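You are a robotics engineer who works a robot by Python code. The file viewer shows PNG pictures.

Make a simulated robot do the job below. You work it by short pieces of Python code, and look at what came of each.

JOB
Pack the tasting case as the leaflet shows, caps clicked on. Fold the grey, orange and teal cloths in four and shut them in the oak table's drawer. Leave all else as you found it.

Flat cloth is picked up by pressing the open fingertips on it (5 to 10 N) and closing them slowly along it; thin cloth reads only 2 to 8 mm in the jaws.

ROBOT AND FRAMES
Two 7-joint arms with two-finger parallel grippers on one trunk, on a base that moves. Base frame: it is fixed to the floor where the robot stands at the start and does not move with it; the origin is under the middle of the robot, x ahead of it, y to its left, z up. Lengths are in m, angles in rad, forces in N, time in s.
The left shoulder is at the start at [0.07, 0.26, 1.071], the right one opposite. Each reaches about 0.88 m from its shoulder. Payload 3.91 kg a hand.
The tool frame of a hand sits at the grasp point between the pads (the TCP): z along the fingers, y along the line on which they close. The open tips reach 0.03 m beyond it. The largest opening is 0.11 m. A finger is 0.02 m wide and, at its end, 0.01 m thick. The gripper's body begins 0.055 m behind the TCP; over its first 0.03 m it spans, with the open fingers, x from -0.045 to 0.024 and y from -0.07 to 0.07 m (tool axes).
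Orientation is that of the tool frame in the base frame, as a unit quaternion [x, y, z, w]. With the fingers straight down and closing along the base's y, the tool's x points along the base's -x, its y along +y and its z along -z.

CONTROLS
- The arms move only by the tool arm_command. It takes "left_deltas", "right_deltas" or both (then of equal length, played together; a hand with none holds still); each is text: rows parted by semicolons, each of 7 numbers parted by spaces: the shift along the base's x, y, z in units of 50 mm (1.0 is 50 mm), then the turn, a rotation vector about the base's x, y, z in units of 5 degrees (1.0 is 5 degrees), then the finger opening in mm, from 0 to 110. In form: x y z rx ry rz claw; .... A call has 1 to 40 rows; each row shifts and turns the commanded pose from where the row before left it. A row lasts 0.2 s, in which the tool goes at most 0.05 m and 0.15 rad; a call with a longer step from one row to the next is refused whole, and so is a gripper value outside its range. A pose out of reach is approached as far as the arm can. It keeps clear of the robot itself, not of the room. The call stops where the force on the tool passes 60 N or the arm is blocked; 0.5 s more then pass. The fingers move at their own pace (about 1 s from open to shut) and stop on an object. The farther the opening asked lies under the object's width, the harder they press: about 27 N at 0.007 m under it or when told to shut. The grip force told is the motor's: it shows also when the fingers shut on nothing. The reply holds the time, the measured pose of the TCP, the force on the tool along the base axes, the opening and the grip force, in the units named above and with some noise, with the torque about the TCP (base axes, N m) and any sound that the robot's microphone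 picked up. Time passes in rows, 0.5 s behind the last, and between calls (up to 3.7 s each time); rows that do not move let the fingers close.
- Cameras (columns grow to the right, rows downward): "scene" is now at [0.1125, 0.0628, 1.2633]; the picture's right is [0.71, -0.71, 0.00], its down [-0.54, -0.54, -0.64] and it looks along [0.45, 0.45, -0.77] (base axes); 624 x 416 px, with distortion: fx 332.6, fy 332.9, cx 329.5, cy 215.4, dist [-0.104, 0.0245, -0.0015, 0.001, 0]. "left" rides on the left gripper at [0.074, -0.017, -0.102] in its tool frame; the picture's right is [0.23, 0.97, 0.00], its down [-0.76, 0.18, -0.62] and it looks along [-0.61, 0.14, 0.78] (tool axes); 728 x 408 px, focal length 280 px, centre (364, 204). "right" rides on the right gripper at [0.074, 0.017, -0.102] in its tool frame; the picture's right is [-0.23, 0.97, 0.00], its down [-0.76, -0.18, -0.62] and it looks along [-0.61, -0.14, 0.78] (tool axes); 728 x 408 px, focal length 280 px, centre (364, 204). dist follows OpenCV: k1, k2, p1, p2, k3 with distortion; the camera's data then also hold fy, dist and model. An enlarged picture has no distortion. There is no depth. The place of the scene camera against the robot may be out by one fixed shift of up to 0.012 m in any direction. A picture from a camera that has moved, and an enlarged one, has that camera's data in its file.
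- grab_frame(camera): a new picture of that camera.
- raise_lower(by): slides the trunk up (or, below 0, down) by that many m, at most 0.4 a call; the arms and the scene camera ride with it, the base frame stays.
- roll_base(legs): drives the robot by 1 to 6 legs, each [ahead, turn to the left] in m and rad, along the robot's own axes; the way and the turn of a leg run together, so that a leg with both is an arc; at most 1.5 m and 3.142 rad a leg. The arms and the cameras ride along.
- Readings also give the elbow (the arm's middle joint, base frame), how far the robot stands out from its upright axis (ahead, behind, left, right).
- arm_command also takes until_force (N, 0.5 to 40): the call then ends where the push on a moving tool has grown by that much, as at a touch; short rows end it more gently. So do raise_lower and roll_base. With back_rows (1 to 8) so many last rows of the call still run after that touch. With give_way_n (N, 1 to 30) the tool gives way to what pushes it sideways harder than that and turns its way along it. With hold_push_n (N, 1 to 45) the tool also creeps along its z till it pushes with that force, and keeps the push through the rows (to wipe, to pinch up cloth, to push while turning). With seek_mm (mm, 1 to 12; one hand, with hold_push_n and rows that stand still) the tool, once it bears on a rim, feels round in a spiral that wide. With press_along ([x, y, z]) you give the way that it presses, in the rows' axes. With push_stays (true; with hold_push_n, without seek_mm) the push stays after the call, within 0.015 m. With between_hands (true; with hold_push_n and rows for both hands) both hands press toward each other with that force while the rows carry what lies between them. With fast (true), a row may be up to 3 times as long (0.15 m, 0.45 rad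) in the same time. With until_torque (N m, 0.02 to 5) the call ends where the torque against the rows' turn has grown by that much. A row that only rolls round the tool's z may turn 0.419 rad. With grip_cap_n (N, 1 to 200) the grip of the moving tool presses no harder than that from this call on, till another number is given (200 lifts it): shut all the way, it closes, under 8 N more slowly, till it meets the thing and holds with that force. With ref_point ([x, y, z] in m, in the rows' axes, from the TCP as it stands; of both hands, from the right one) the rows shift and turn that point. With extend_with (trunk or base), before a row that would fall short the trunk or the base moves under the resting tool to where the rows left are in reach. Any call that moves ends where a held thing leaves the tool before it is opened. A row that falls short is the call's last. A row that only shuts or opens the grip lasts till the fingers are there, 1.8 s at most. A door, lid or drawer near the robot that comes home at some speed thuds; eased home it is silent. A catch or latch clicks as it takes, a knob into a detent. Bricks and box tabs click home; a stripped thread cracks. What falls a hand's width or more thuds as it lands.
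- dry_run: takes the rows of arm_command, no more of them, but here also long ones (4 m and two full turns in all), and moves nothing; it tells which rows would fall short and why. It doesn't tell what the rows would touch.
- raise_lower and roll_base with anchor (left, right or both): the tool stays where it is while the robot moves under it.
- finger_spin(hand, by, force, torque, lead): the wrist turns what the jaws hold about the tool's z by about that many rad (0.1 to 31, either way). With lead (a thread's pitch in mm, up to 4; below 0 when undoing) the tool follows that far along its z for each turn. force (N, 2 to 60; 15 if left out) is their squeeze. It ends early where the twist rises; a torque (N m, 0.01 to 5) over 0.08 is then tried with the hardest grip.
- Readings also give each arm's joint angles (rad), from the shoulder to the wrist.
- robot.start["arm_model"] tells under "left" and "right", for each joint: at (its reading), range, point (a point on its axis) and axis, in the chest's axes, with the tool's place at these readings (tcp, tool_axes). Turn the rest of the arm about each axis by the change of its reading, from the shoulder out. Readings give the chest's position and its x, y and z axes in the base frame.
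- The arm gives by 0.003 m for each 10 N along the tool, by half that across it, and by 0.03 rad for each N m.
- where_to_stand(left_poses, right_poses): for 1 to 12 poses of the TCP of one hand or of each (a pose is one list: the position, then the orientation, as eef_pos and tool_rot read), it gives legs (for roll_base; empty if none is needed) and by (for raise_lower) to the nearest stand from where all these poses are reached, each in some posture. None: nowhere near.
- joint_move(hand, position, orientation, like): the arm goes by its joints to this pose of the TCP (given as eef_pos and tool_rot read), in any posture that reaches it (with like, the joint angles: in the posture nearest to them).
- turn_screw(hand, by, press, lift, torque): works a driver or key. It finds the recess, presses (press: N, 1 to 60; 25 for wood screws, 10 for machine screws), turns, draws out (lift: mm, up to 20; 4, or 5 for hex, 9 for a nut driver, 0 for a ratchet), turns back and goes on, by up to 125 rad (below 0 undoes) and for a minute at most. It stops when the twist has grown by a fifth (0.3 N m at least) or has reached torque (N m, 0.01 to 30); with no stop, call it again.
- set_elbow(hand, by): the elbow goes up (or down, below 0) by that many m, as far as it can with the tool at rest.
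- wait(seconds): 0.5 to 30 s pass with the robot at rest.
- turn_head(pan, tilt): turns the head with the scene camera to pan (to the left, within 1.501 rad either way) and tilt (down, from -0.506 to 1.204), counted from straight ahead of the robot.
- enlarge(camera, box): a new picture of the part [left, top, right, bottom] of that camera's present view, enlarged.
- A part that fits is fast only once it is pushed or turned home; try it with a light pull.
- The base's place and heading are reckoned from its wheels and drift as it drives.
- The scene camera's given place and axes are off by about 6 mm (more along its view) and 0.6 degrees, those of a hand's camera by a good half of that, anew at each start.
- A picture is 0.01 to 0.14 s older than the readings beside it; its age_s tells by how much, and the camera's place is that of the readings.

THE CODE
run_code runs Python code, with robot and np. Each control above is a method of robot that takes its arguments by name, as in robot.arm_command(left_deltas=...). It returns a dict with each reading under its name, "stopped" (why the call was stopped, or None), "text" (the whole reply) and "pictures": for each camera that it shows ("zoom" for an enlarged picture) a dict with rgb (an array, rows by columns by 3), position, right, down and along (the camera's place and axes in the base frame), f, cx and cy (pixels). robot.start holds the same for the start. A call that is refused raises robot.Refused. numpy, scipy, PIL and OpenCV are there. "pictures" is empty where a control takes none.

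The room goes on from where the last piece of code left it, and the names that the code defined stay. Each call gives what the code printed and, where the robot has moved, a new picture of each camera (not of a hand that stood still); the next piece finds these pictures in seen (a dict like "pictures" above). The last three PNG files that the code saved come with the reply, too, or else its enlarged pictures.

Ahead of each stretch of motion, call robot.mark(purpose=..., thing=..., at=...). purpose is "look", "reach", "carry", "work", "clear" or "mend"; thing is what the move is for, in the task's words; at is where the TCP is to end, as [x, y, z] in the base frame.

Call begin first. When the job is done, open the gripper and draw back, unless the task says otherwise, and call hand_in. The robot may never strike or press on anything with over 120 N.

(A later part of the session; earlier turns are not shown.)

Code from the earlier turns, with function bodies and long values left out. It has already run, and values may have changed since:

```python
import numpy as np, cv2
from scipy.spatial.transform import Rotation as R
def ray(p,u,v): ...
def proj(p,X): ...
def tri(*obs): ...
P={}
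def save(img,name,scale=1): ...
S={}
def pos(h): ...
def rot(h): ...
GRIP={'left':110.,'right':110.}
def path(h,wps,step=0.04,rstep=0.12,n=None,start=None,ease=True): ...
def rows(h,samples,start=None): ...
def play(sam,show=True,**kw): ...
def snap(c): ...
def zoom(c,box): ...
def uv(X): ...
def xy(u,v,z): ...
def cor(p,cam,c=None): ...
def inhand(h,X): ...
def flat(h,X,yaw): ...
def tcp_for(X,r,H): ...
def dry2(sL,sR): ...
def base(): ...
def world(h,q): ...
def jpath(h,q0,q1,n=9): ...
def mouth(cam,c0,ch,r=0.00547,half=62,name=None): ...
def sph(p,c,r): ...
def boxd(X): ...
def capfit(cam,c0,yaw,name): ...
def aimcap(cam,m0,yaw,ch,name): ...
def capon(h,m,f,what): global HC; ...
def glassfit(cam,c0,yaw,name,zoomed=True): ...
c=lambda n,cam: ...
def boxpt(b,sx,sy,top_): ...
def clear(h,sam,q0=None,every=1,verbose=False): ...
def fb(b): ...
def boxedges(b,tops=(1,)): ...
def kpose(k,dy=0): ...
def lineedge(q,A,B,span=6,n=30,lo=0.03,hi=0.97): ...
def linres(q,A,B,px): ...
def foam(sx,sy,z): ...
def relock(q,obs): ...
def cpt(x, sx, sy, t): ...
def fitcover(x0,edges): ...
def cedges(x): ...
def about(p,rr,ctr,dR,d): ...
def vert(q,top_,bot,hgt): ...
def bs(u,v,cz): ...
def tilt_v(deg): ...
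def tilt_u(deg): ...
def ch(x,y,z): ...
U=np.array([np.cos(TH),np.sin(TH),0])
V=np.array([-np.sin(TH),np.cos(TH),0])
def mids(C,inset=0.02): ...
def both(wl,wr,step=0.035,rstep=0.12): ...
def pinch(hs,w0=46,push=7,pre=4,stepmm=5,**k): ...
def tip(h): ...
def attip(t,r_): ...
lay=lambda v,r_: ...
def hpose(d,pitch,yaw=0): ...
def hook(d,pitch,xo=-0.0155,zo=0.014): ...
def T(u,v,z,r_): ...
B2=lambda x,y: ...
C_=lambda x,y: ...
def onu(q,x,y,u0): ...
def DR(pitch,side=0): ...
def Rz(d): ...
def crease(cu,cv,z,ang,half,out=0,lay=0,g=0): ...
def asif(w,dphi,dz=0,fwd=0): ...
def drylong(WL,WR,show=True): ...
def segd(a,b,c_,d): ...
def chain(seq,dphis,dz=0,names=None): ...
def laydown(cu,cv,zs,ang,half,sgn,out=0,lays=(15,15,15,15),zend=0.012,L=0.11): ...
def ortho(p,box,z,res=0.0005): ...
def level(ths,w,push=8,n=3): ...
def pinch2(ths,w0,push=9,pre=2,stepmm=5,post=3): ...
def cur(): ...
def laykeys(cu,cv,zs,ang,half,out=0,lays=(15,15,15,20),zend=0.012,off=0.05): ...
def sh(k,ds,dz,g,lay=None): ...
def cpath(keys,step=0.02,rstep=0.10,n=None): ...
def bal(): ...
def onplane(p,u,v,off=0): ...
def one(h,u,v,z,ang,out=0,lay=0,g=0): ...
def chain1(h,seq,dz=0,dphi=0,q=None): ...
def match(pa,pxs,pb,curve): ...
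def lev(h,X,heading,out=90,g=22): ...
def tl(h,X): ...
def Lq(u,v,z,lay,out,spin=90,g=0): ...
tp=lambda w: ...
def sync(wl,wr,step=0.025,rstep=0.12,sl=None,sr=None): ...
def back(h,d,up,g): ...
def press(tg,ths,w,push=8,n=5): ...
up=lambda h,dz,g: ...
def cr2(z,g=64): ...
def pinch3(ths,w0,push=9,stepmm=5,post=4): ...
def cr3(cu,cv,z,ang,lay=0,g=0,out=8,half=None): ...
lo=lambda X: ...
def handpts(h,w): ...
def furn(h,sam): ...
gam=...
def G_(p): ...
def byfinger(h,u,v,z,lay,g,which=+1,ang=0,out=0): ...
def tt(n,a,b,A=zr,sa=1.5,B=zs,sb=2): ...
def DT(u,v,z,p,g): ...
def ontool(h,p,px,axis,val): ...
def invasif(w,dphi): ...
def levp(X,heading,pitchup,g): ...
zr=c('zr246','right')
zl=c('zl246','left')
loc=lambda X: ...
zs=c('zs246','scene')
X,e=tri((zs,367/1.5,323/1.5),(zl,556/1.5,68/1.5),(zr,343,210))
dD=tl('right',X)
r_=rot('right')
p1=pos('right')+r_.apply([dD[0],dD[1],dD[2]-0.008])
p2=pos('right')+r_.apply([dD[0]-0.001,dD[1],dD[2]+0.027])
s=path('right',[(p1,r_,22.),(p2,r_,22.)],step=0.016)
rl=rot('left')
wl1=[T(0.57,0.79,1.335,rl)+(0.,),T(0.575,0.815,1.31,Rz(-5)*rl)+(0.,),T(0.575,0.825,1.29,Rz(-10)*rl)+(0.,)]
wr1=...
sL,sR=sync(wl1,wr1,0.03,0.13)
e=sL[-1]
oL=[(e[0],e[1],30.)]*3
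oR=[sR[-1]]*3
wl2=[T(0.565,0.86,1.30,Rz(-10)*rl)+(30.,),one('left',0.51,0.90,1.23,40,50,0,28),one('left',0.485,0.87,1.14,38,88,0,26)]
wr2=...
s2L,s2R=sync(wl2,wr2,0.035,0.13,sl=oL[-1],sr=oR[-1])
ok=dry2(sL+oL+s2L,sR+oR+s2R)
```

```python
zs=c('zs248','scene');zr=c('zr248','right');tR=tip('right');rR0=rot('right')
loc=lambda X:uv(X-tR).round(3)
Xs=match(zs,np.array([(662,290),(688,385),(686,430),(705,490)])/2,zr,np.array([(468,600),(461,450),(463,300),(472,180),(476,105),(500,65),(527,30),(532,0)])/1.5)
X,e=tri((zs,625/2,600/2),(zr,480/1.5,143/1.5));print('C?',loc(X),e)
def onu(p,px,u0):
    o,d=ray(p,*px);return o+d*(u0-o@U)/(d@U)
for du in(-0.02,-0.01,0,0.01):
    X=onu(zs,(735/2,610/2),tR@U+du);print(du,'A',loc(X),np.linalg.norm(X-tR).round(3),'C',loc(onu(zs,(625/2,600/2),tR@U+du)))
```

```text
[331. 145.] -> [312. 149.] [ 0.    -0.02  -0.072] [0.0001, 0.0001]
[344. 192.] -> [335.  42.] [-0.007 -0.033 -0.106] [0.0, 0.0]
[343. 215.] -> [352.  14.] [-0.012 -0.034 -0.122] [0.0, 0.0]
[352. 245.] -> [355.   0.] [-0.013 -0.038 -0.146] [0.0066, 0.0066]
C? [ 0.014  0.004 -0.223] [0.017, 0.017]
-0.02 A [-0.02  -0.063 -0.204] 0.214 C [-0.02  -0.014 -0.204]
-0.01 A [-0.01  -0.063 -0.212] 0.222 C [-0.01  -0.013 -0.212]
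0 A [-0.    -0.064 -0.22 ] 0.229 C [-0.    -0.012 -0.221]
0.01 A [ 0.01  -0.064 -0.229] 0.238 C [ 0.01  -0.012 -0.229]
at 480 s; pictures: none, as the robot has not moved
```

```python
spin=205;tgt=np.array([0.55,0.665,1.275]);t0=uv(tR)
wr=[T(*(t0+(tgt-t0)*f),Rz(spin*f)*rR0)+(0.,) for f in(0.25,0.5,0.75,1)]
An=xy(*tgt)+Rz(spin).apply(xy(-0.015,-0.063,-0.208));hA=-70;eA=Rz(hA).apply(U);print(uv(An))
pre=lev('left',An-0.055*eA+[0,0,0.008],hA,90,26)
cl=(pos('left'),rot('left'),GRIP['left'])
wl=[(cl[0]+(pre[0]-cl[0])*f,R.from_rotvec(f*(pre[1]*cl[1].inv()).as_rotvec())*cl[1],26.) for f in(0.1,0.3,0.6,1)]
chain1('right',wr);chain1('left',[pre])
sL,sR=sync(wl,wr,0.03,0.135);print(len(sL));ok=dry2(sL,sR);clear('right',sR,every=3)
if ok:
    robot.mark(purpose='reach',thing='teal cloth',at=lev('left',An+0.025*eA,hA)[0].tolist())
    play({'left':sL,'right':sR})
    robot.wait(seconds=1.0)
    q=proj(cor(snap('scene'),'scene'),An+[0,0,0.04]);P['zs249']=zoom('scene',(q[0]-70,q[1]-70,q[0]+90,q[1]+70));save(gam(P['zs249']),'c.png',2)
    P['zl249']=zoom('left',(260,0,480,240));save(gam(P['zl249']),'b.png',1.5)
```

```text
[0.537  0.7284 1.067 ]
0 err 0.01 m 0.18 [ 2.48 -0.18 -2.38  1.04 -0.66  1.4   0.75] elbow [0.33 0.5  1.53] wrist [0.58 0.66 1.52]
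1 err 0.89 m 0.00 [ 2.46 -0.28 -2.57  0.97 -0.49  1.6  -0.06] elbow [0.33 0.53 1.52] wrist [0.6  0.68 1.51]
2 err 3.28 m 0.00 [ 2.52 -0.36 -2.57  1.07 -0.85  1.5  -1.27] elbow [0.31 0.56 1.52] wrist [0.56 0.7  1.49]
3 err 1.19 m 0.00 [ 2.57 -0.4  -2.57  1.14 -0.93  1.34 -2.21] elbow [0.29 0.57 1.53] wrist [0.54 0.71 1.49]
0 err 0.00 m 0.46 [ 1.44  0.96 -2.11  2.05  0.47  0.23  1.21] elbow [0.3  1.22 1.21] wrist [0.44 0.99 1.07]
29
right hand would fall short: row 14, 15, 16, 17, 18, 19, 20, 21, 22, 23, 24, 25, 26, 27 (row 14: joint 3 at its end (1 is at the shoulder); short by 0.003 m and 0.122 rad; the last pose is in reach with the trunk moved by 0.1 m; with extend_with the robot looks for a place from which the rows are in reach)
right least shelf clearance (np.float64(0.143), 'cam', 6)
at 480 s; pictures: scene
```

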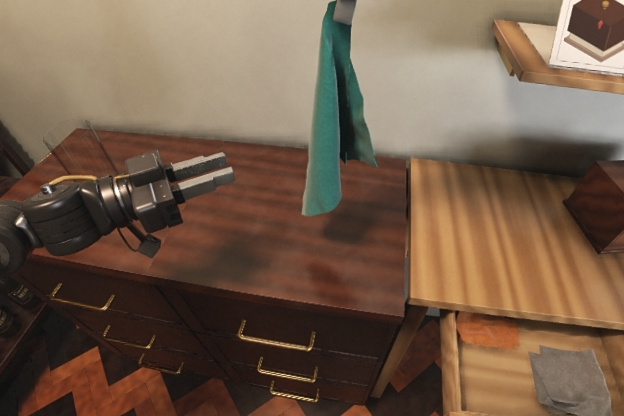

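```python
tgt=np.array([0.525,0.655,1.255])
wr=[one('right',*(t0+(tgt-t0)*min(1,f*1.6)),spin*f,12*max(0,1-2.5*f)-4*max(0,2*f-1),5*max(0,1-2.5*f),0) for f in(0.25,0.5,0.75,1)]
An=xy(*tgt)+Rz(spin).apply(xy(-0.012,-0.06,-0.208));print(uv(An))
pre=lev('left',An-0.06*eA+[0,0,0.008],hA,90,26)
wl=[(cl[0]+(pre[0]-cl[0])*f,R.from_rotvec(f*(pre[1]*cl[1].inv()).as_rotvec())*cl[1],26.) for f in(0.1,0.3,0.6,1)]
chain1('right',wr);chain1('left',[pre])
sL,sR=sync(wl,wr,0.03,0.135);print(len(sL));ok=dry2(sL,sR);clear('right',sR,every=3);furn('left',sL)
if ok:
    robot.mark(purpose='reach',thing='teal cloth',at=lev('left',An+0.025*eA,hA)[0].tolist())
    play({'left':sL,'right':sR})
    robot.wait(seconds=1.0)
    q=proj(cor(snap('scene'),'scene'),An+[0,0,0.04]);P['zs249']=zoom('scene',(q[0]-70,q[1]-70,q[0]+90,q[1]+70));save(gam(P['zs249']),'c.png',2)
    P['zl249']=zoom('left',(260,0,480,240));save(gam(P['zl249']),'b.png',1.5)
```

```text
[0.5105 0.7144 1.047 ]
0 err 0.01 m 0.16 [ 2.54 -0.22 -2.4   1.14 -0.74  1.32  0.7 ] elbow [0.31 0.51 1.54] wrist [0.55 0.68 1.51]
1 err 0.00 m 0.07 [ 2.63 -0.2  -2.5   1.38 -0.45  1.2   0.04] elbow [0.29 0.5  1.56] wrist [0.53 0.67 1.49]
2 err 0.00 m 0.00 [ 2.67 -0.16 -2.57  1.51 -0.24  1.11 -0.72] elbow [0.28 0.49 1.57] wrist [0.52 0.65 1.47]
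3 err 0.00 m 0.00 [ 2.65 -0.14 -2.57  1.49 -0.21  1.14 -1.6 ] elbow [0.29 0.48 1.57] wrist [0.53 0.64 1.47]
0 err 0.00 m 0.41 [ 1.38  0.96 -2.13  2.11  0.51  0.19  1.12] elbow [0.3  1.22 1.19] wrist [0.41 0.98 1.05]
29
every row is in reach
right least shelf clearance (np.float64(0.151), 'cam', 6)
left {'table': (0.24, 28), 'panel': (0.374, 28), 'fwall': (0.39, 28), 'lwall': (0.34, 28), 'rwall': (0.662, 28), 'cab': (0.053, 28)}
t=486.2 stopped=None
 left: p=[0.3352, 0.8698, 1.0546] z=[ 0.5   -0.866  0.001] y=[ 0.866  0.5   -0.004] F=[-0.1, -0.5, 0.0] T=[0.1, 0.01, 0.02] w=0.027 g=0.0 elb=[0.085, 1.255, 1.193]
 right: p=[0.4068, 0.7343, 1.2853] z=[-0.044  0.059 -0.997] y=[ 0.822  0.569 -0.002] F=[-0.3, -0.3, -0.8] T=[0.06, -0.03, -0.06] w=0.0019 g=27.2 elb=[0.23, 0.505, 1.558]
  | left joints allow a turn about the tool's z of: [4.189, -1.92]
  | right joints allow a turn about the tool's z of: [5.236, -1.396]
at 488 s; pictures: scene, right, left, c.png, b.png
```

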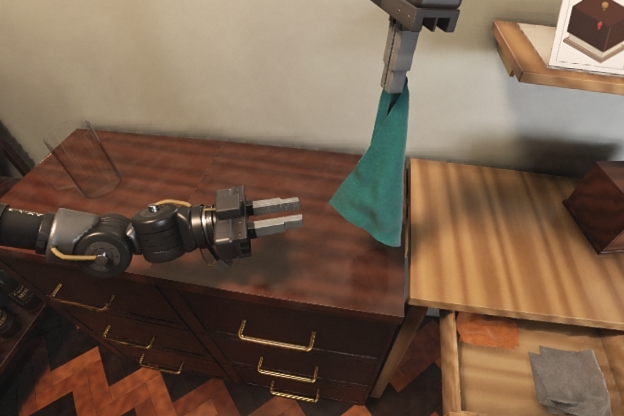

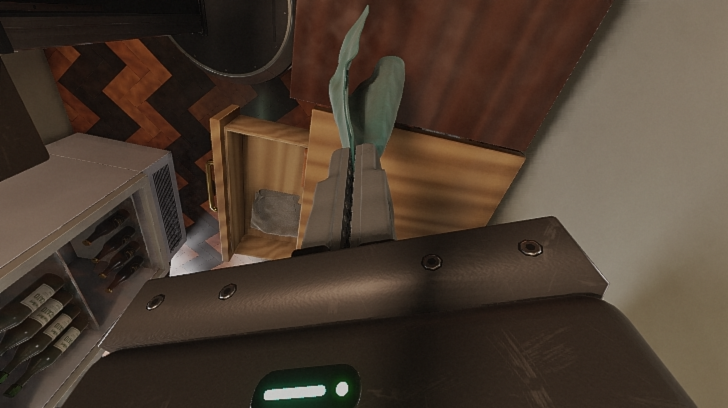

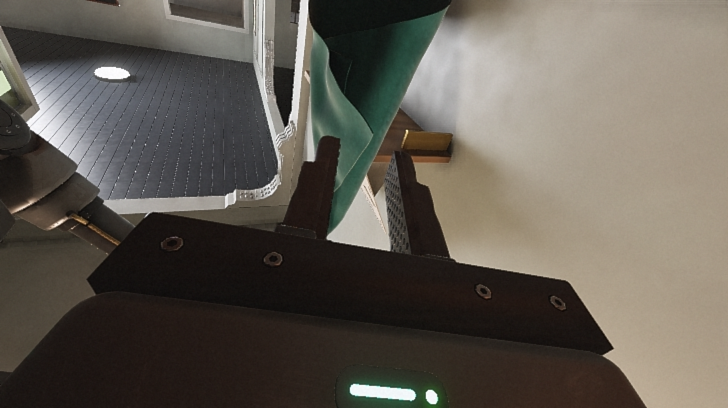

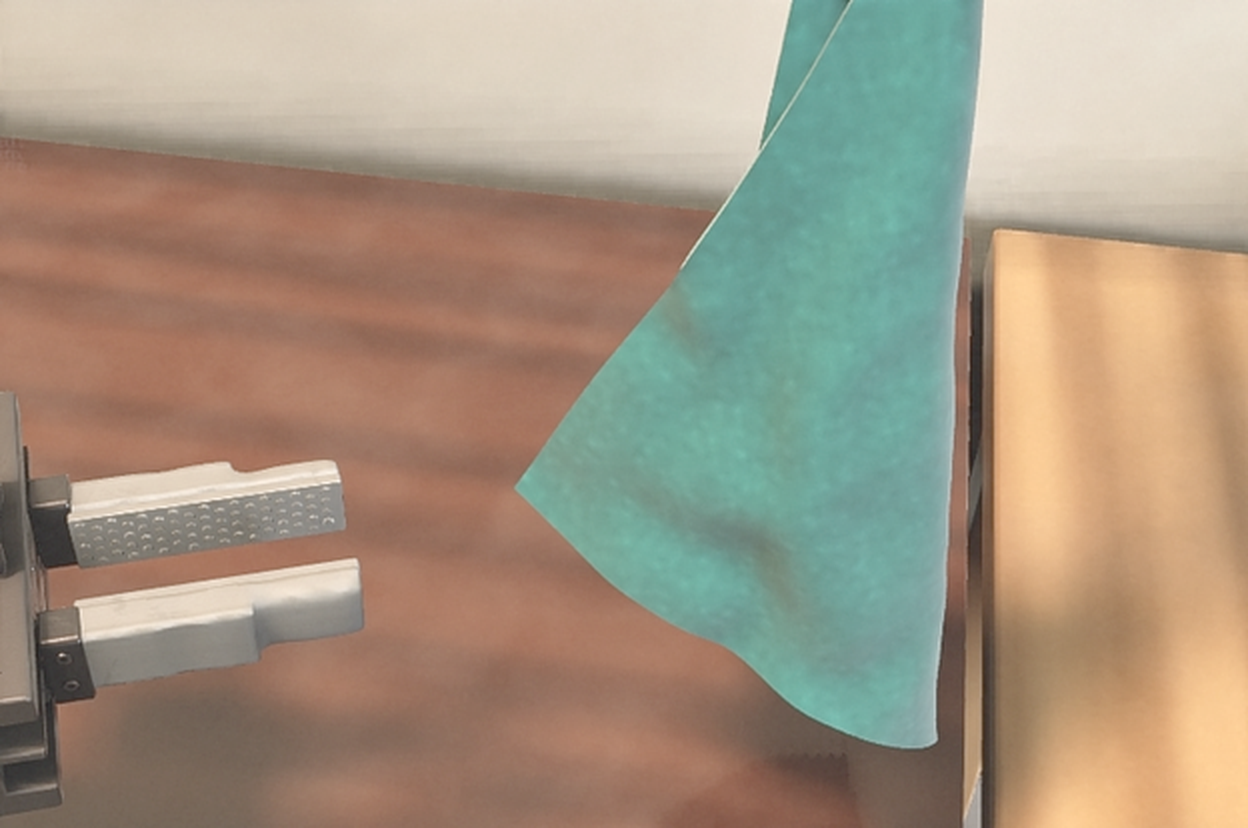

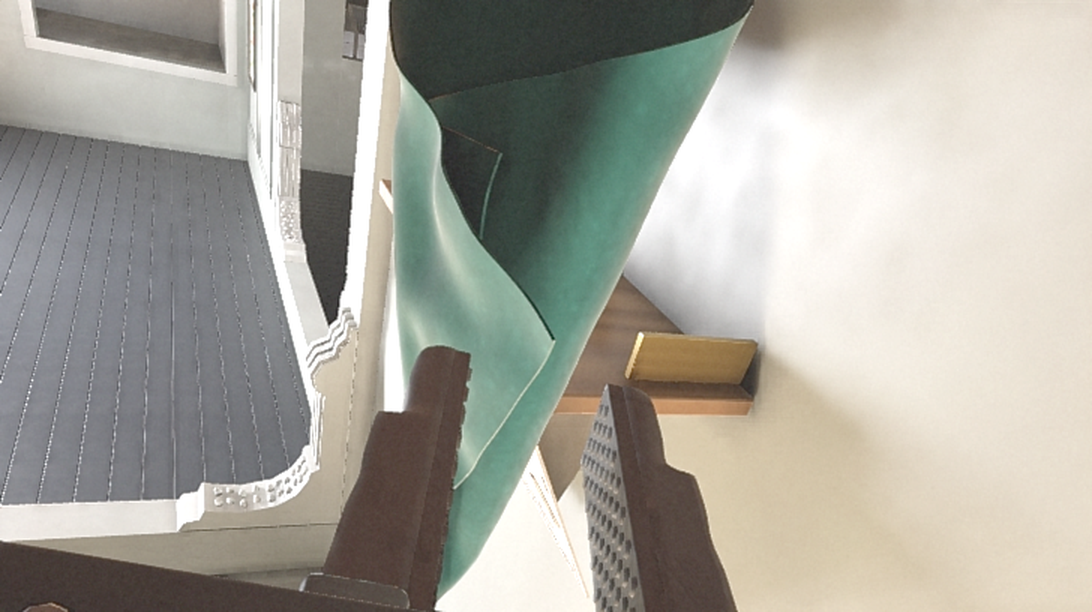

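```python
zs=c('zs249','scene');zl=c('zl249','left');loc=lambda X:tl('left',X)
XA,e=tri((zs,514/2,487/2),(zl,553/1.5,340/1.5));print('A',tl('left',XA),e,'from right tip',np.linalg.norm(XA-tip('right')).round(3))
match(zs,np.array([(560,535),(610,583),(690,635)])/2,zl,np.array([(553,340),(520,290),(483,245),(445,180),(440,130),(400,70)])/1.5)
match(zs,np.array([(545,447),(600,368),(680,272)])/2,zl,np.array([(553,340),(520,400),(490,445),(458,487),(440,520)])/1.5);
```

```text
A [-0.0033  0.0068  0.0465] [0.001, 0.001] from right tip 0.211
[280. 268.] -> [340. 186.] [ 0.0057 -0.0065  0.0572] [0.0001, 0.0001]
[305. 292.] -> [313. 149.] [ 0.0138 -0.0197  0.0686] [0.0001, 0.0001]
[345. 318.] -> [294.  94.] [ 0.0273 -0.0318  0.0892] [0.0001, 0.0001]
[272. 224.] -> [360. 243.] [-0.0159  0.0068  0.0557] [0.0, 0.0]
[300. 184.] -> [334. 286.] [-0.0474  0.0014  0.0689] [0.0, 0.0]
[340. 136.] -> [308. 321.] [-0.0831 -0.0067  0.086 ] [0.0, 0.0]
at 488 s; pictures: none, as the robot has not moved
```

```python
hA=-92;eA=Rz(hA).apply(U);nA=Rz(hA).apply(V)
G=XA+0.026*eA-0.004*nA+[0,0,0.007]
w1=lev('left',G-0.04*eA,hA,90,30);w2=lev('left',G,hA,90,30)
s=path('left',[w1,w2],step=0.018,rstep=0.1);chain1('left',[w1,w2]);t=robot.dry_run(left_deltas=rows('left',s))['text'];print(t)
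if 'every row' in t:
    play({'left':s},show=False)
    P['zs250']=zoom('scene',(295,165,385,235));save(gam(P['zs250']),'c.png',1.3)
    play({'left':[(w2[0],w2[1],0.)]*5})
    P['zl250']=zoom('left',(280,60,460,240));save(gam(P['zl250']),'b.png',1.3)
```

```text
0 err 0.00 m 0.48 [ 1.45  0.79 -2.08  1.78  0.41  0.66  1.31] elbow [0.35 1.18 1.21] wrist [0.52 0.96 1.06]
1 err 0.00 m 0.52 [ 1.43  0.71 -2.05  1.79  0.39  0.57  1.3 ] elbow [0.37 1.16 1.2 ] wrist [0.52 0.92 1.06]
every row is in reach
t=490.9 stopped=None
 left: p=[0.3741, 0.8107, 1.0649] z=[ 0.137 -0.991  0.003] y=[0.991 0.137 0.001] F=[0.0, -0.4, -0.2] T=[0.08, 0.01, 0.0] w=0.0019 g=27.0 elb=[0.166, 1.202, 1.203]
 right: p=[0.4064, 0.7339, 1.285] z=[-0.044  0.062 -0.997] y=[ 0.822  0.569 -0.001] F=[-0.2, -0.3, -0.6] T=[0.04, -0.03, -0.06] w=0.0019 g=27.2 elb=[0.229, 0.504, 1.557]
  | left joints allow a turn about the tool's z of: [4.363, -1.745]
at 491 s; pictures: scene, left, c.png, b.png
```

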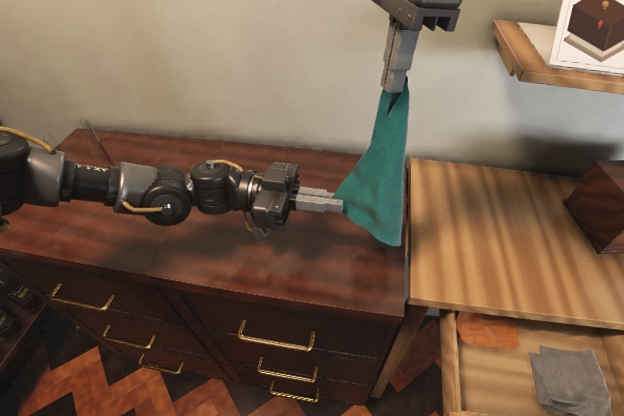

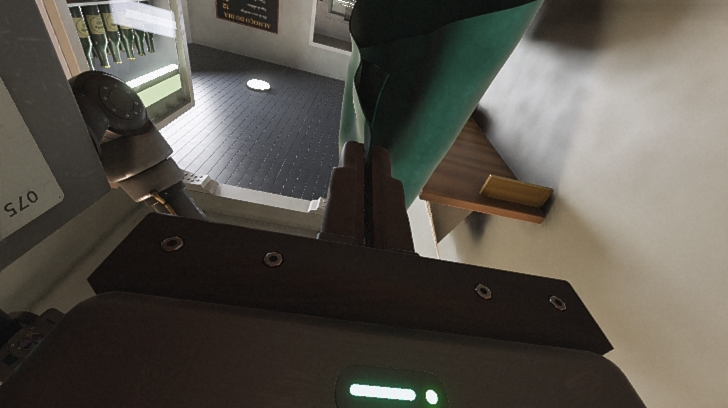

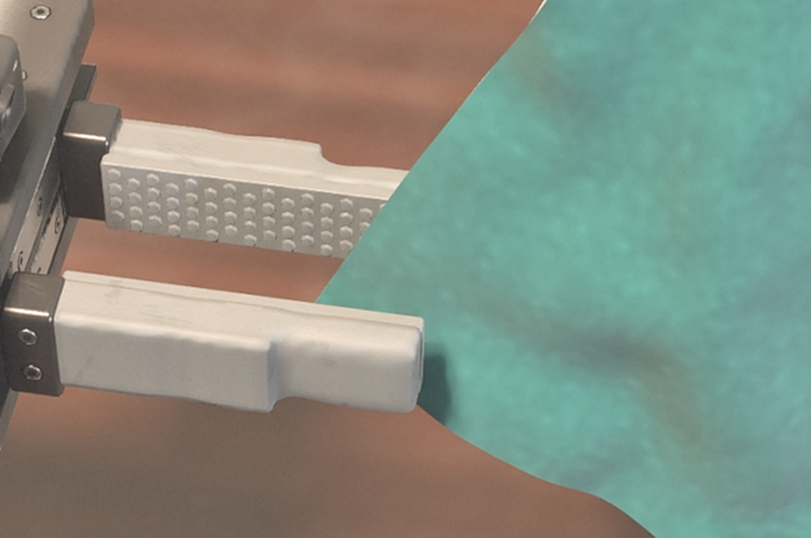

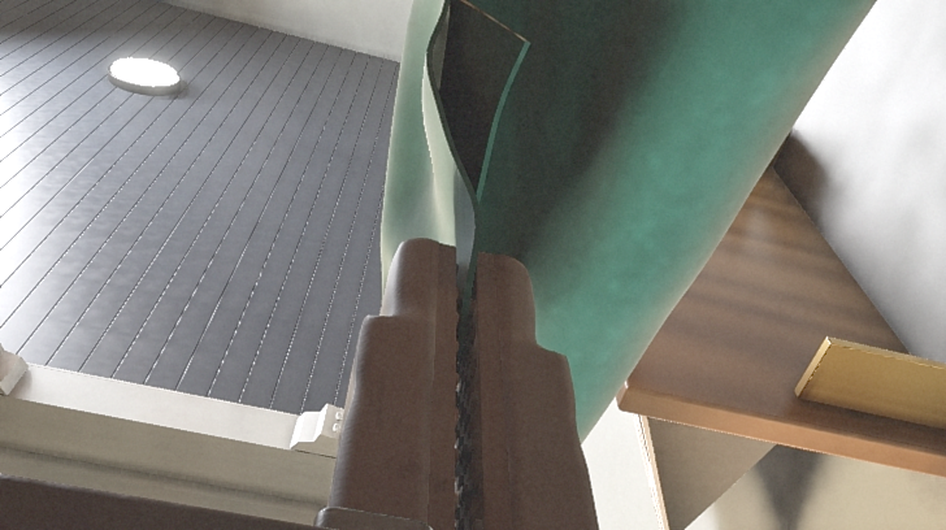

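```python
ps=snap('scene');pl=snap('left');pr=snap('right')
save(ps['rgb'],'s.png',2);save(pl['rgb'],'l.png',1.5);save(pr['rgb'],'r.png',1.5)
```

```text
at 491 s; pictures: s.png, l.png, r.png
```

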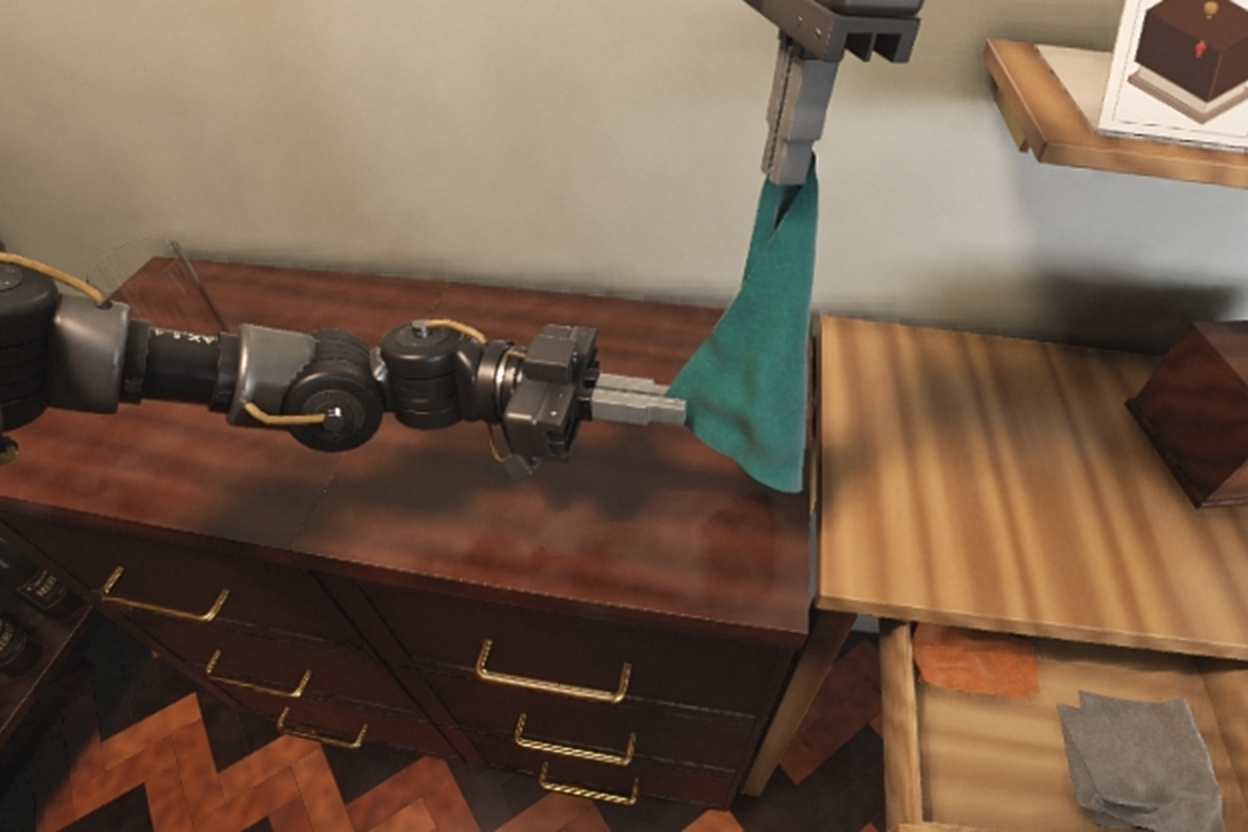

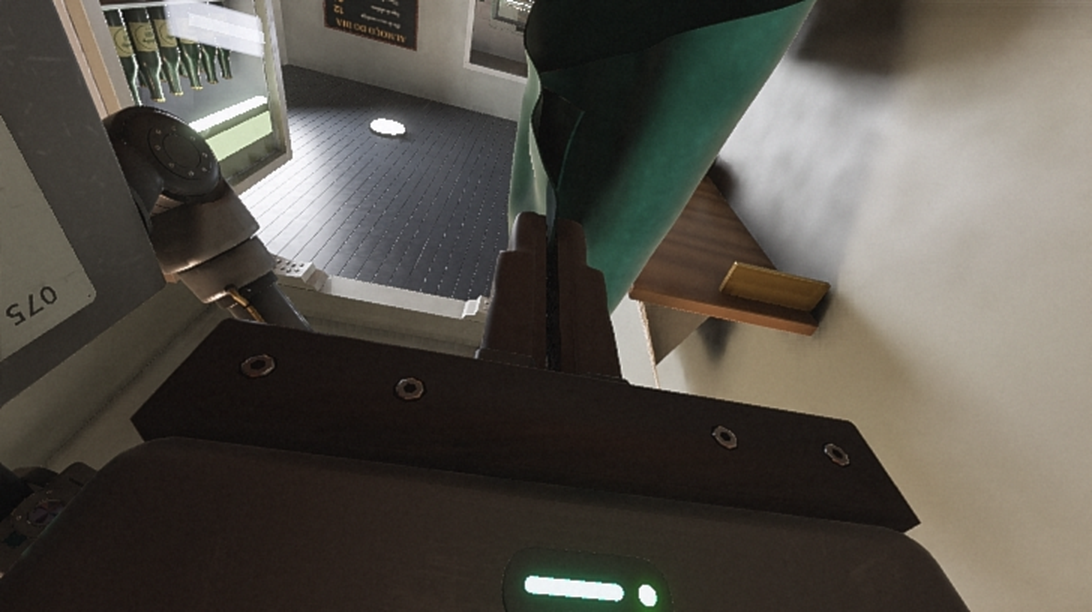

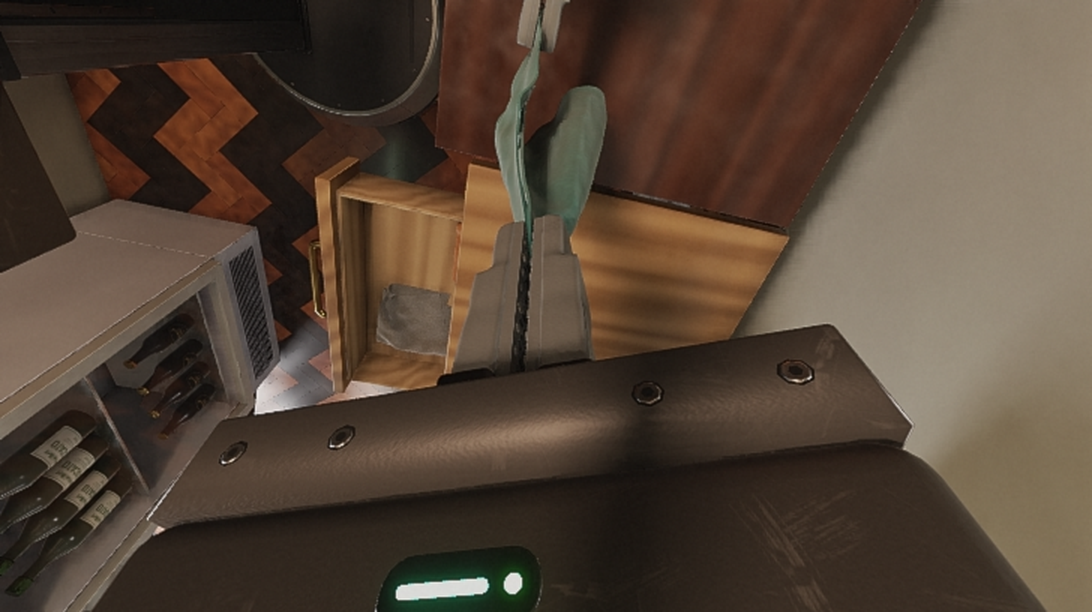

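```python
z1=zoom('scene',[310,50,450,260]);save(G_(z1),'z1.png',1.5)
z2=zoom('right',[280,0,460,170]);save(G_(z2),'z2.png',1.5)
print(S['left_joint angles'],S['right_joint angles'])
```

```text
[1.452, 0.7, -2.087, 1.791, 0.433, 0.571, 1.319] [2.566, -0.068, -2.339, 1.452, -0.688, 1.105, -1.874]
at 491 s; pictures: z1.png, z2.png
```

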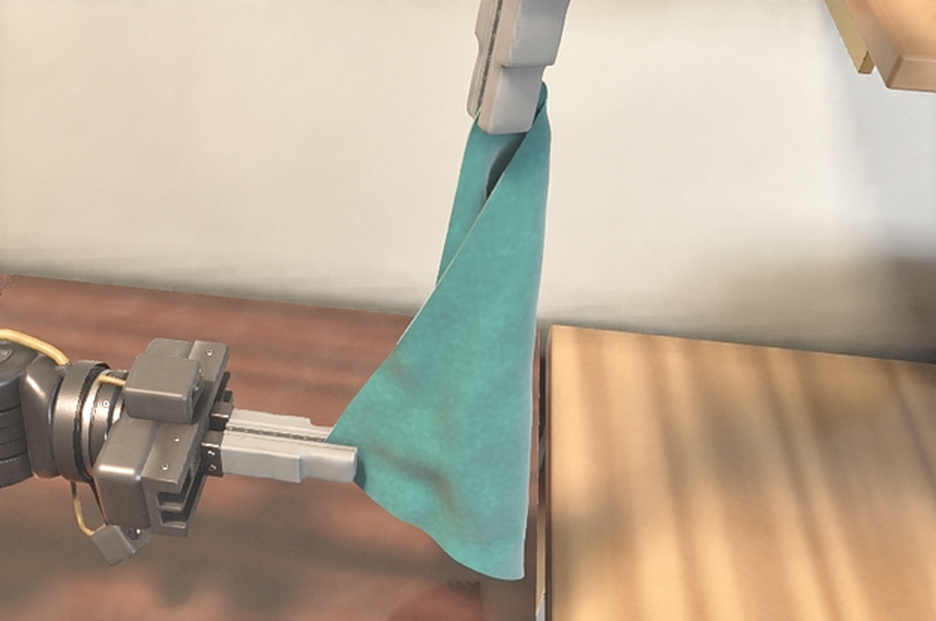

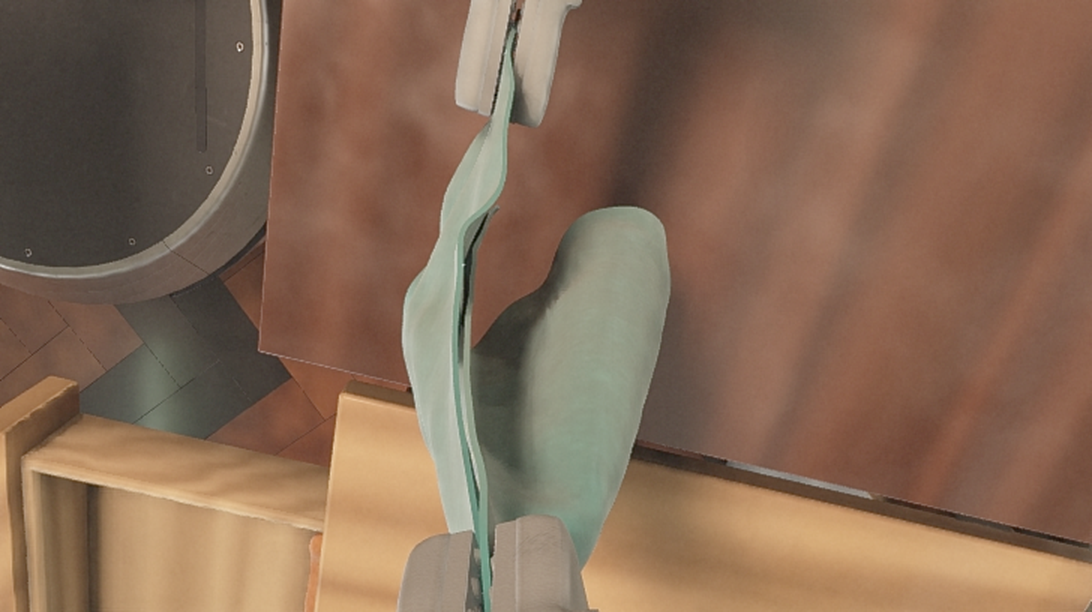

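```python
r0=uv(tip('right'));l0=uv(tip('left'));print(r0,l0)
def ss(x): x=np.clip(x,0,1);return x*x*(3-2*x)
def unwrap(N=36):
    sL=[];sR=[]
    w=np.ones(N);w[0]=0.5;w[-1]=0.35;w[-2]=0.75;s_=np.cumsum(w)/w.sum()
    for s in s_:
        ang=205*(1-s)
        f=ss((s-0.35)/0.65)
        Rt=r0+(np.array([0.60,0.655,1.18])-r0)*f
        outR=-4+14*f
        g_=ss((s-0.15)/0.85)
        d0=l0-r0;ph0=np.arctan2(d0[1],-d0[2]);ph=ph0+(np.pi/2-ph0)*g_
        rad=np.hypot(d0[1],d0[2])+(0.182-np.hypot(d0[1],d0[2]))*ss(s/0.25)
        Lt=Rt+np.array([d0[0]*(1-g_),rad*np.sin(ph),-rad*np.cos(ph)])
        sR.append(one('right',*Rt,ang,outR,0,0));sL.append(one('left',*Lt,-2*(1-g_),90-57*g_,0,0))
    return sL,sR
sL,sR=unwrap()
for s in(sL,sR): print(max(np.linalg.norm(a[0]-b[0]) for a,b in zip(s,s[1:])),max((a[1]*b[1].inv()).magnitude() for a,b in zip(s,s[1:])))
print((sR[0][1]*rot('right').inv()).magnitude(),(sL[0][1]*rot('left').inv()).magnitude())
dry2(sL,sR);clear('right',sR,every=3)
chain(list(zip(sL,sR))[::4]+[(sL[-1],sR[-1])],[0]*20)
print(min(np.linalg.norm(handpts('left',a)[:,None]-handpts('right',b)[None],axis=2).min() for a,b in zip(sL,sR)))
```

```text
[0.5255 0.6552 1.2551] [0.5068 0.7043 1.065 ]
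0.010993404108590933 0.05074882882897011
0.0073522624815489735 0.10467922556620066
0.05118940658054517 0.003943097700879346
every row is in reach
right least shelf clearance (np.float64(0.078), 'cam', 33)
0 L err 0.00 m 0.49 [ 1.45  0.71 -2.07  1.8   0.41  0.57  1.31] | R err 0.00 m 0.25 [ 2.56 -0.07 -2.32  1.44 -0.73  1.1  -1.85] | arms 0.420
1 L err 0.00 m 0.52 [ 1.45  0.72 -2.05  1.81  0.39  0.56  1.31] | R err 0.00 m 0.35 [ 2.53 -0.04 -2.22  1.44 -0.88  1.03 -1.51] | arms 0.413
2 L err 0.00 m 0.53 [ 1.49  0.74 -2.04  1.84  0.33  0.55  1.32] | R err 0.00 m 0.37 [ 2.5  -0.03 -2.14  1.44 -1.01  0.96 -1.15] | arms 0.404
3 L err 0.00 m 0.51 [ 1.6   0.81 -2.06  1.88  0.2   0.56  1.33] | R err 0.00 m 0.35 [ 2.47 -0.03 -2.07  1.43 -1.12  0.91 -0.79] | arms 0.393
4 L err 0.00 m 0.48 [ 1.77  0.85 -2.08  1.88 -0.    0.6   1.36] | R err 0.00 m 0.25 [ 2.43 -0.06 -2.06  1.36 -1.21  0.91 -0.46] | arms 0.372
5 L err 0.00 m 0.45 [ 1.95  0.84 -2.12  1.82 -0.22  0.66  1.37] | R err 0.00 m 0.18 [ 2.37 -0.11 -2.1   1.23 -1.29  0.95 -0.17] | arms 0.346
6 L err 0.00 m 0.41 [ 2.1   0.75 -2.16  1.72 -0.41  0.74  1.36] | R err 0.00 m 0.13 [ 2.28 -0.14 -2.14  1.09 -1.34  0.99  0.12] | arms 0.323
7 L err 0.00 m 0.36 [ 2.19  0.63 -2.2   1.61 -0.55  0.81  1.33] | R err 0.00 m 0.11 [ 2.2  -0.11 -2.08  1.03 -1.36  0.94  0.48] | arms 0.309
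8 L err 0.00 m 0.34 [ 2.23  0.55 -2.23  1.53 -0.64  0.86  1.3 ] | R err 0.01 m 0.12 [ 2.14 -0.02 -1.96  1.08 -1.35  0.79  0.94] | arms 0.302
9 L err 0.00 m 0.35 [ 2.22  0.53 -2.21  1.51 -0.67  0.86  1.28] | R err 0.00 m 0.14 [ 2.13  0.01 -1.91  1.14 -1.33  0.71  1.2 ] | arms 0.301
0.13183678950582253
at 491 s; pictures: scene
```

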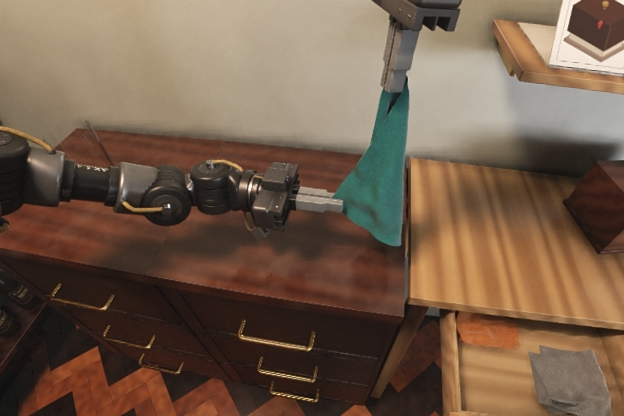

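```python
robot.mark(purpose='carry',thing='teal cloth',at=list(sR[-1][0]))
r=play({'left':sL,'right':sR})
print(S['left_joint angles'],S['right_joint angles'],cur())
z1=zoom('scene',[200,90,440,290]);save(G_(z1),'z1.png',1.5)
```

```text
t=498.7 stopped=None
 left: p=[0.4443, 0.9436, 1.2058] z=[ 0.094 -0.537 -0.839] y=[0.986 0.167 0.003] F=[0.0, -0.6, -0.7] T=[0.05, -0.01, 0.0] w=0.0019 g=27.3 elb=[0.155, 1.142, 1.448]
 right: p=[0.479, 0.743, 1.2099] z=[-0.029  0.173 -0.985] y=[-0.985 -0.174 -0.001] F=[-0.3, -0.4, -0.3] T=[0.06, -0.04, 0.02] w=0.0019 g=27.1 elb=[0.331, 0.497, 1.456]
  | left joints allow a turn about the tool's z of: [4.538, -2.094]
  | right joints allow a turn about the tool's z of: [1.745, -4.712]
[2.231, 0.522, -2.232, 1.508, -0.641, 0.867, 1.295] [2.164, 0.024, -1.976, 1.194, -1.239, 0.754, 1.26] [np.float64(0.5997797539406939), np.float64(0.7458308042545927), np.float64(1.1805025827619406), np.float64(-0.09032977268078982), np.float64(0.09099000899198771)]
at 500 s; pictures: scene, right, left, z1.png
```

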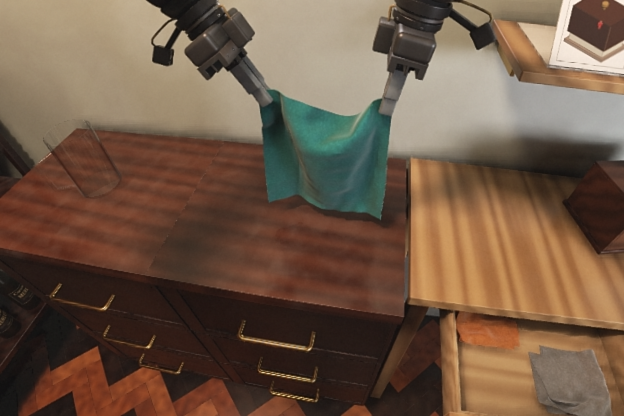

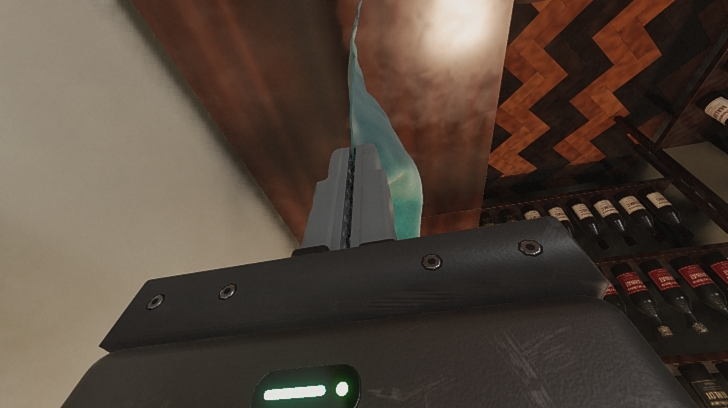

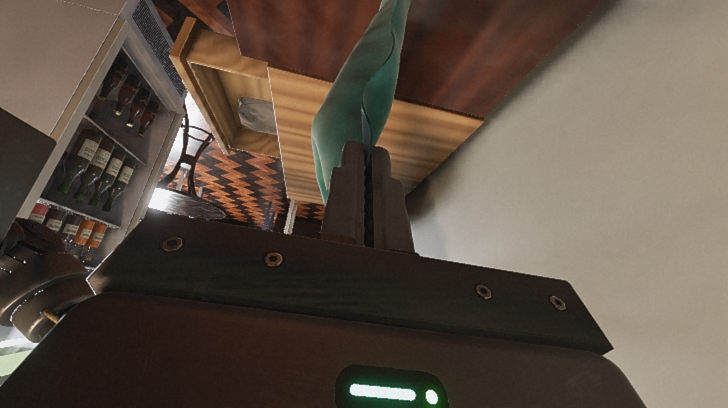

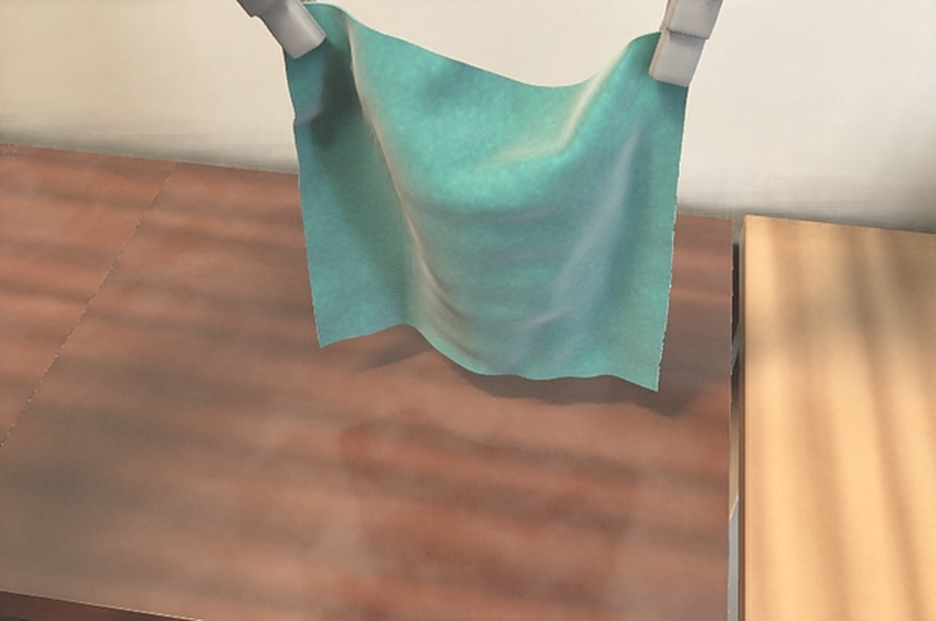

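```python
def onu(p,x,y,u):
    o,d=ray(p,x,y);return uv(o+d*(u-o@U)/(d@U))
zc_=cor(z1,'scene');print(z1['rgb'].shape)
sc=z1['rgb'].shape[1]/936
for n,(x,y) in dict(BL=(319,347),BR=(658,391),TL=(305,5),TR=(660,33),Ledge=(285,50),Redge=(688,88),mid=(555,87),m2=(350,15),m3=(635,38)).items():
    print(n,[onu(zc_,x*sc,y*sc,u).round(3) for u in(0.60,0.58,0.56)])
pl=snap('left');pr=snap('right')
zl=zoom('left',[300,0,460,240]);zr=zoom('right',[280,0,440,240])
save(np.hstack([gam(zl),gam(zr)]),'h.png')
print(zl['rgb'].shape)
```

```text
(414, 624, 3)
BL [array([0.6  , 0.865, 0.948]), array([0.58 , 0.857, 0.97 ]), array([0.56 , 0.848, 0.992])]
BR [array([0.6  , 0.632, 0.941]), array([0.58 , 0.634, 0.963]), array([0.56 , 0.636, 0.985])]
TL [array([0.6  , 0.838, 1.198]), array([0.58 , 0.831, 1.208]), array([0.56 , 0.824, 1.219])]
TR [array([0.6  , 0.662, 1.197]), array([0.58 , 0.662, 1.208]), array([0.56 , 0.663, 1.218])]
Ledge [array([0.6  , 0.853, 1.172]), array([0.58 , 0.845, 1.184]), array([0.56 , 0.837, 1.196])]
Redge [array([0.6  , 0.644, 1.168]), array([0.58 , 0.646, 1.18 ]), array([0.56 , 0.647, 1.193])]
mid [array([0.6  , 0.711, 1.163]), array([0.58 , 0.71 , 1.175]), array([0.56 , 0.708, 1.188])]
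m2 [array([0.6  , 0.816, 1.194]), array([0.58 , 0.81 , 1.205]), array([0.56 , 0.803, 1.216])]
m3 [array([0.6  , 0.673, 1.193]), array([0.58 , 0.674, 1.204]), array([0.56 , 0.674, 1.215])]
(408, 728, 3)
at 501 s; pictures: h.png
```

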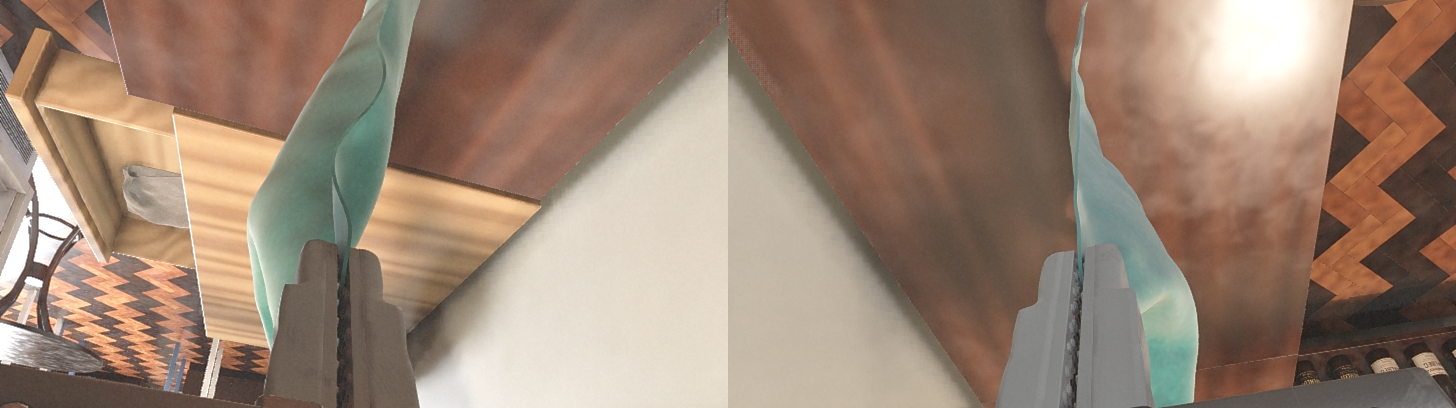

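```python
def two(cu,cv,z,half,lay,g=0,oL=31,oR=10,ang=0):
    return crease(cu,cv,z,ang,half,oL,lay,g)[0],crease(cu,cv,z,ang,half,oR,lay,g)[1]
A_=two(0.715,0.752,1.16,0.106,10)
sL,sR=sync([A_[0]],[A_[1]],step=0.014)
dry2(sL,sR);clear('right',sR,every=2)
K=[A_,two(0.70,0.752,1.125,0.107,14),two(0.60,0.752,1.02,0.107,24),two(0.52,0.752,0.945,0.107,32),two(0.468,0.752,0.914,0.107,36)]
chain(K,[0]*9)
a,b=sync([k[0] for k in K],[k[1] for k in K],step=0.02);dry2(a,b);clear('right',b,every=2);furn('left',a);furn('right',b);print(len(a))
```

```text
every row is in reach
right least shelf clearance (np.float64(0.05), 'cam', 10)
0 L err 0.01 m 0.22 [ 2.09  0.36 -2.35  1.08 -0.54  0.93  1.11] | R err 0.01 m 0.23 [ 2.07 -0.16 -2.33  0.75 -1.    0.89  1.12] | arms 0.326
1 L err 0.00 m 0.27 [ 2.07  0.46 -2.29  1.28 -0.52  0.71  1.09] | R err 0.01 m 0.38 [ 2.07 -0.02 -2.18  1.08 -0.95  0.57  1.26] | arms 0.328
2 L err 0.01 m 0.27 [ 1.99  0.73 -2.3   1.89 -0.4   0.07  1.03] | R err 0.01 m 0.45 [ 2.01  0.12 -2.12  1.79 -0.87 -0.11  1.65] | arms 0.328
3 L err 0.00 m 0.26 [ 1.78  0.88 -2.31  2.18 -0.24 -0.37  0.77] | R err 0.01 m 0.38 [ 1.88 -0.   -2.19  2.09 -0.97 -0.59  2.  ] | arms 0.328
4 L err 0.00 m 0.21 [ 1.58  0.97 -2.28  2.3  -0.08 -0.57  0.51] | R err 0.01 m 0.20 [ 1.82 -0.2  -2.28  2.22 -1.16 -0.79  2.39] | arms 0.328
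every row is in reach
right least shelf clearance (np.float64(0.042), 'cam', 8)
left {'table': (0.276, 25), 'panel': (0.381, 25), 'fwall': (0.4, 25), 'lwall': (0.371, 25), 'rwall': (0.722, 25), 'cab': (0.004, 25)}
right {'table': (0.061, 25), 'panel': (0.154, 25), 'fwall': (0.163, 25), 'lwall': (0.131, 25), 'rwall': (0.412, 25), 'cab': (0.007, 25)}
26
at 501 s; pictures: scene
```

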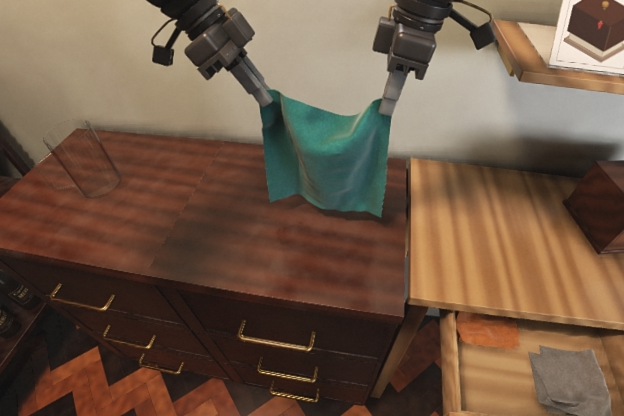

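```python
robot.mark(purpose='carry',thing='teal cloth',at=list(sR[-1][0]))
r=play({'left':sL,'right':sR})
z1=zoom('scene',[220,70,430,250]);save(G_(z1),'z1.png',1.5)
```

```text
t=503.5 stopped=None
 left: p=[0.5502, 0.9828, 1.1853] z=[ 0.234 -0.483 -0.844] y=[0.97  0.17  0.172] F=[-0.1, -0.5, -0.5] T=[0.07, 0.02, 0.0] w=0.0019 g=26.7 elb=[0.213, 1.096, 1.411]
 right: p=[0.5896, 0.7535, 1.1885] z=[ 0.134  0.198 -0.971] y=[-0.972 -0.162 -0.168] F=[-0.7, -0.3, -0.2] T=[0.03, -0.07, 0.0] w=0.0019 g=27.5 elb=[0.333, 0.563, 1.407]
  | left joints allow a turn about the tool's z of: [4.363, -2.618]
  | right joints allow a turn about the tool's z of: [2.269, -4.363]
at 504 s; pictures: scene, right, left, z1.png
```

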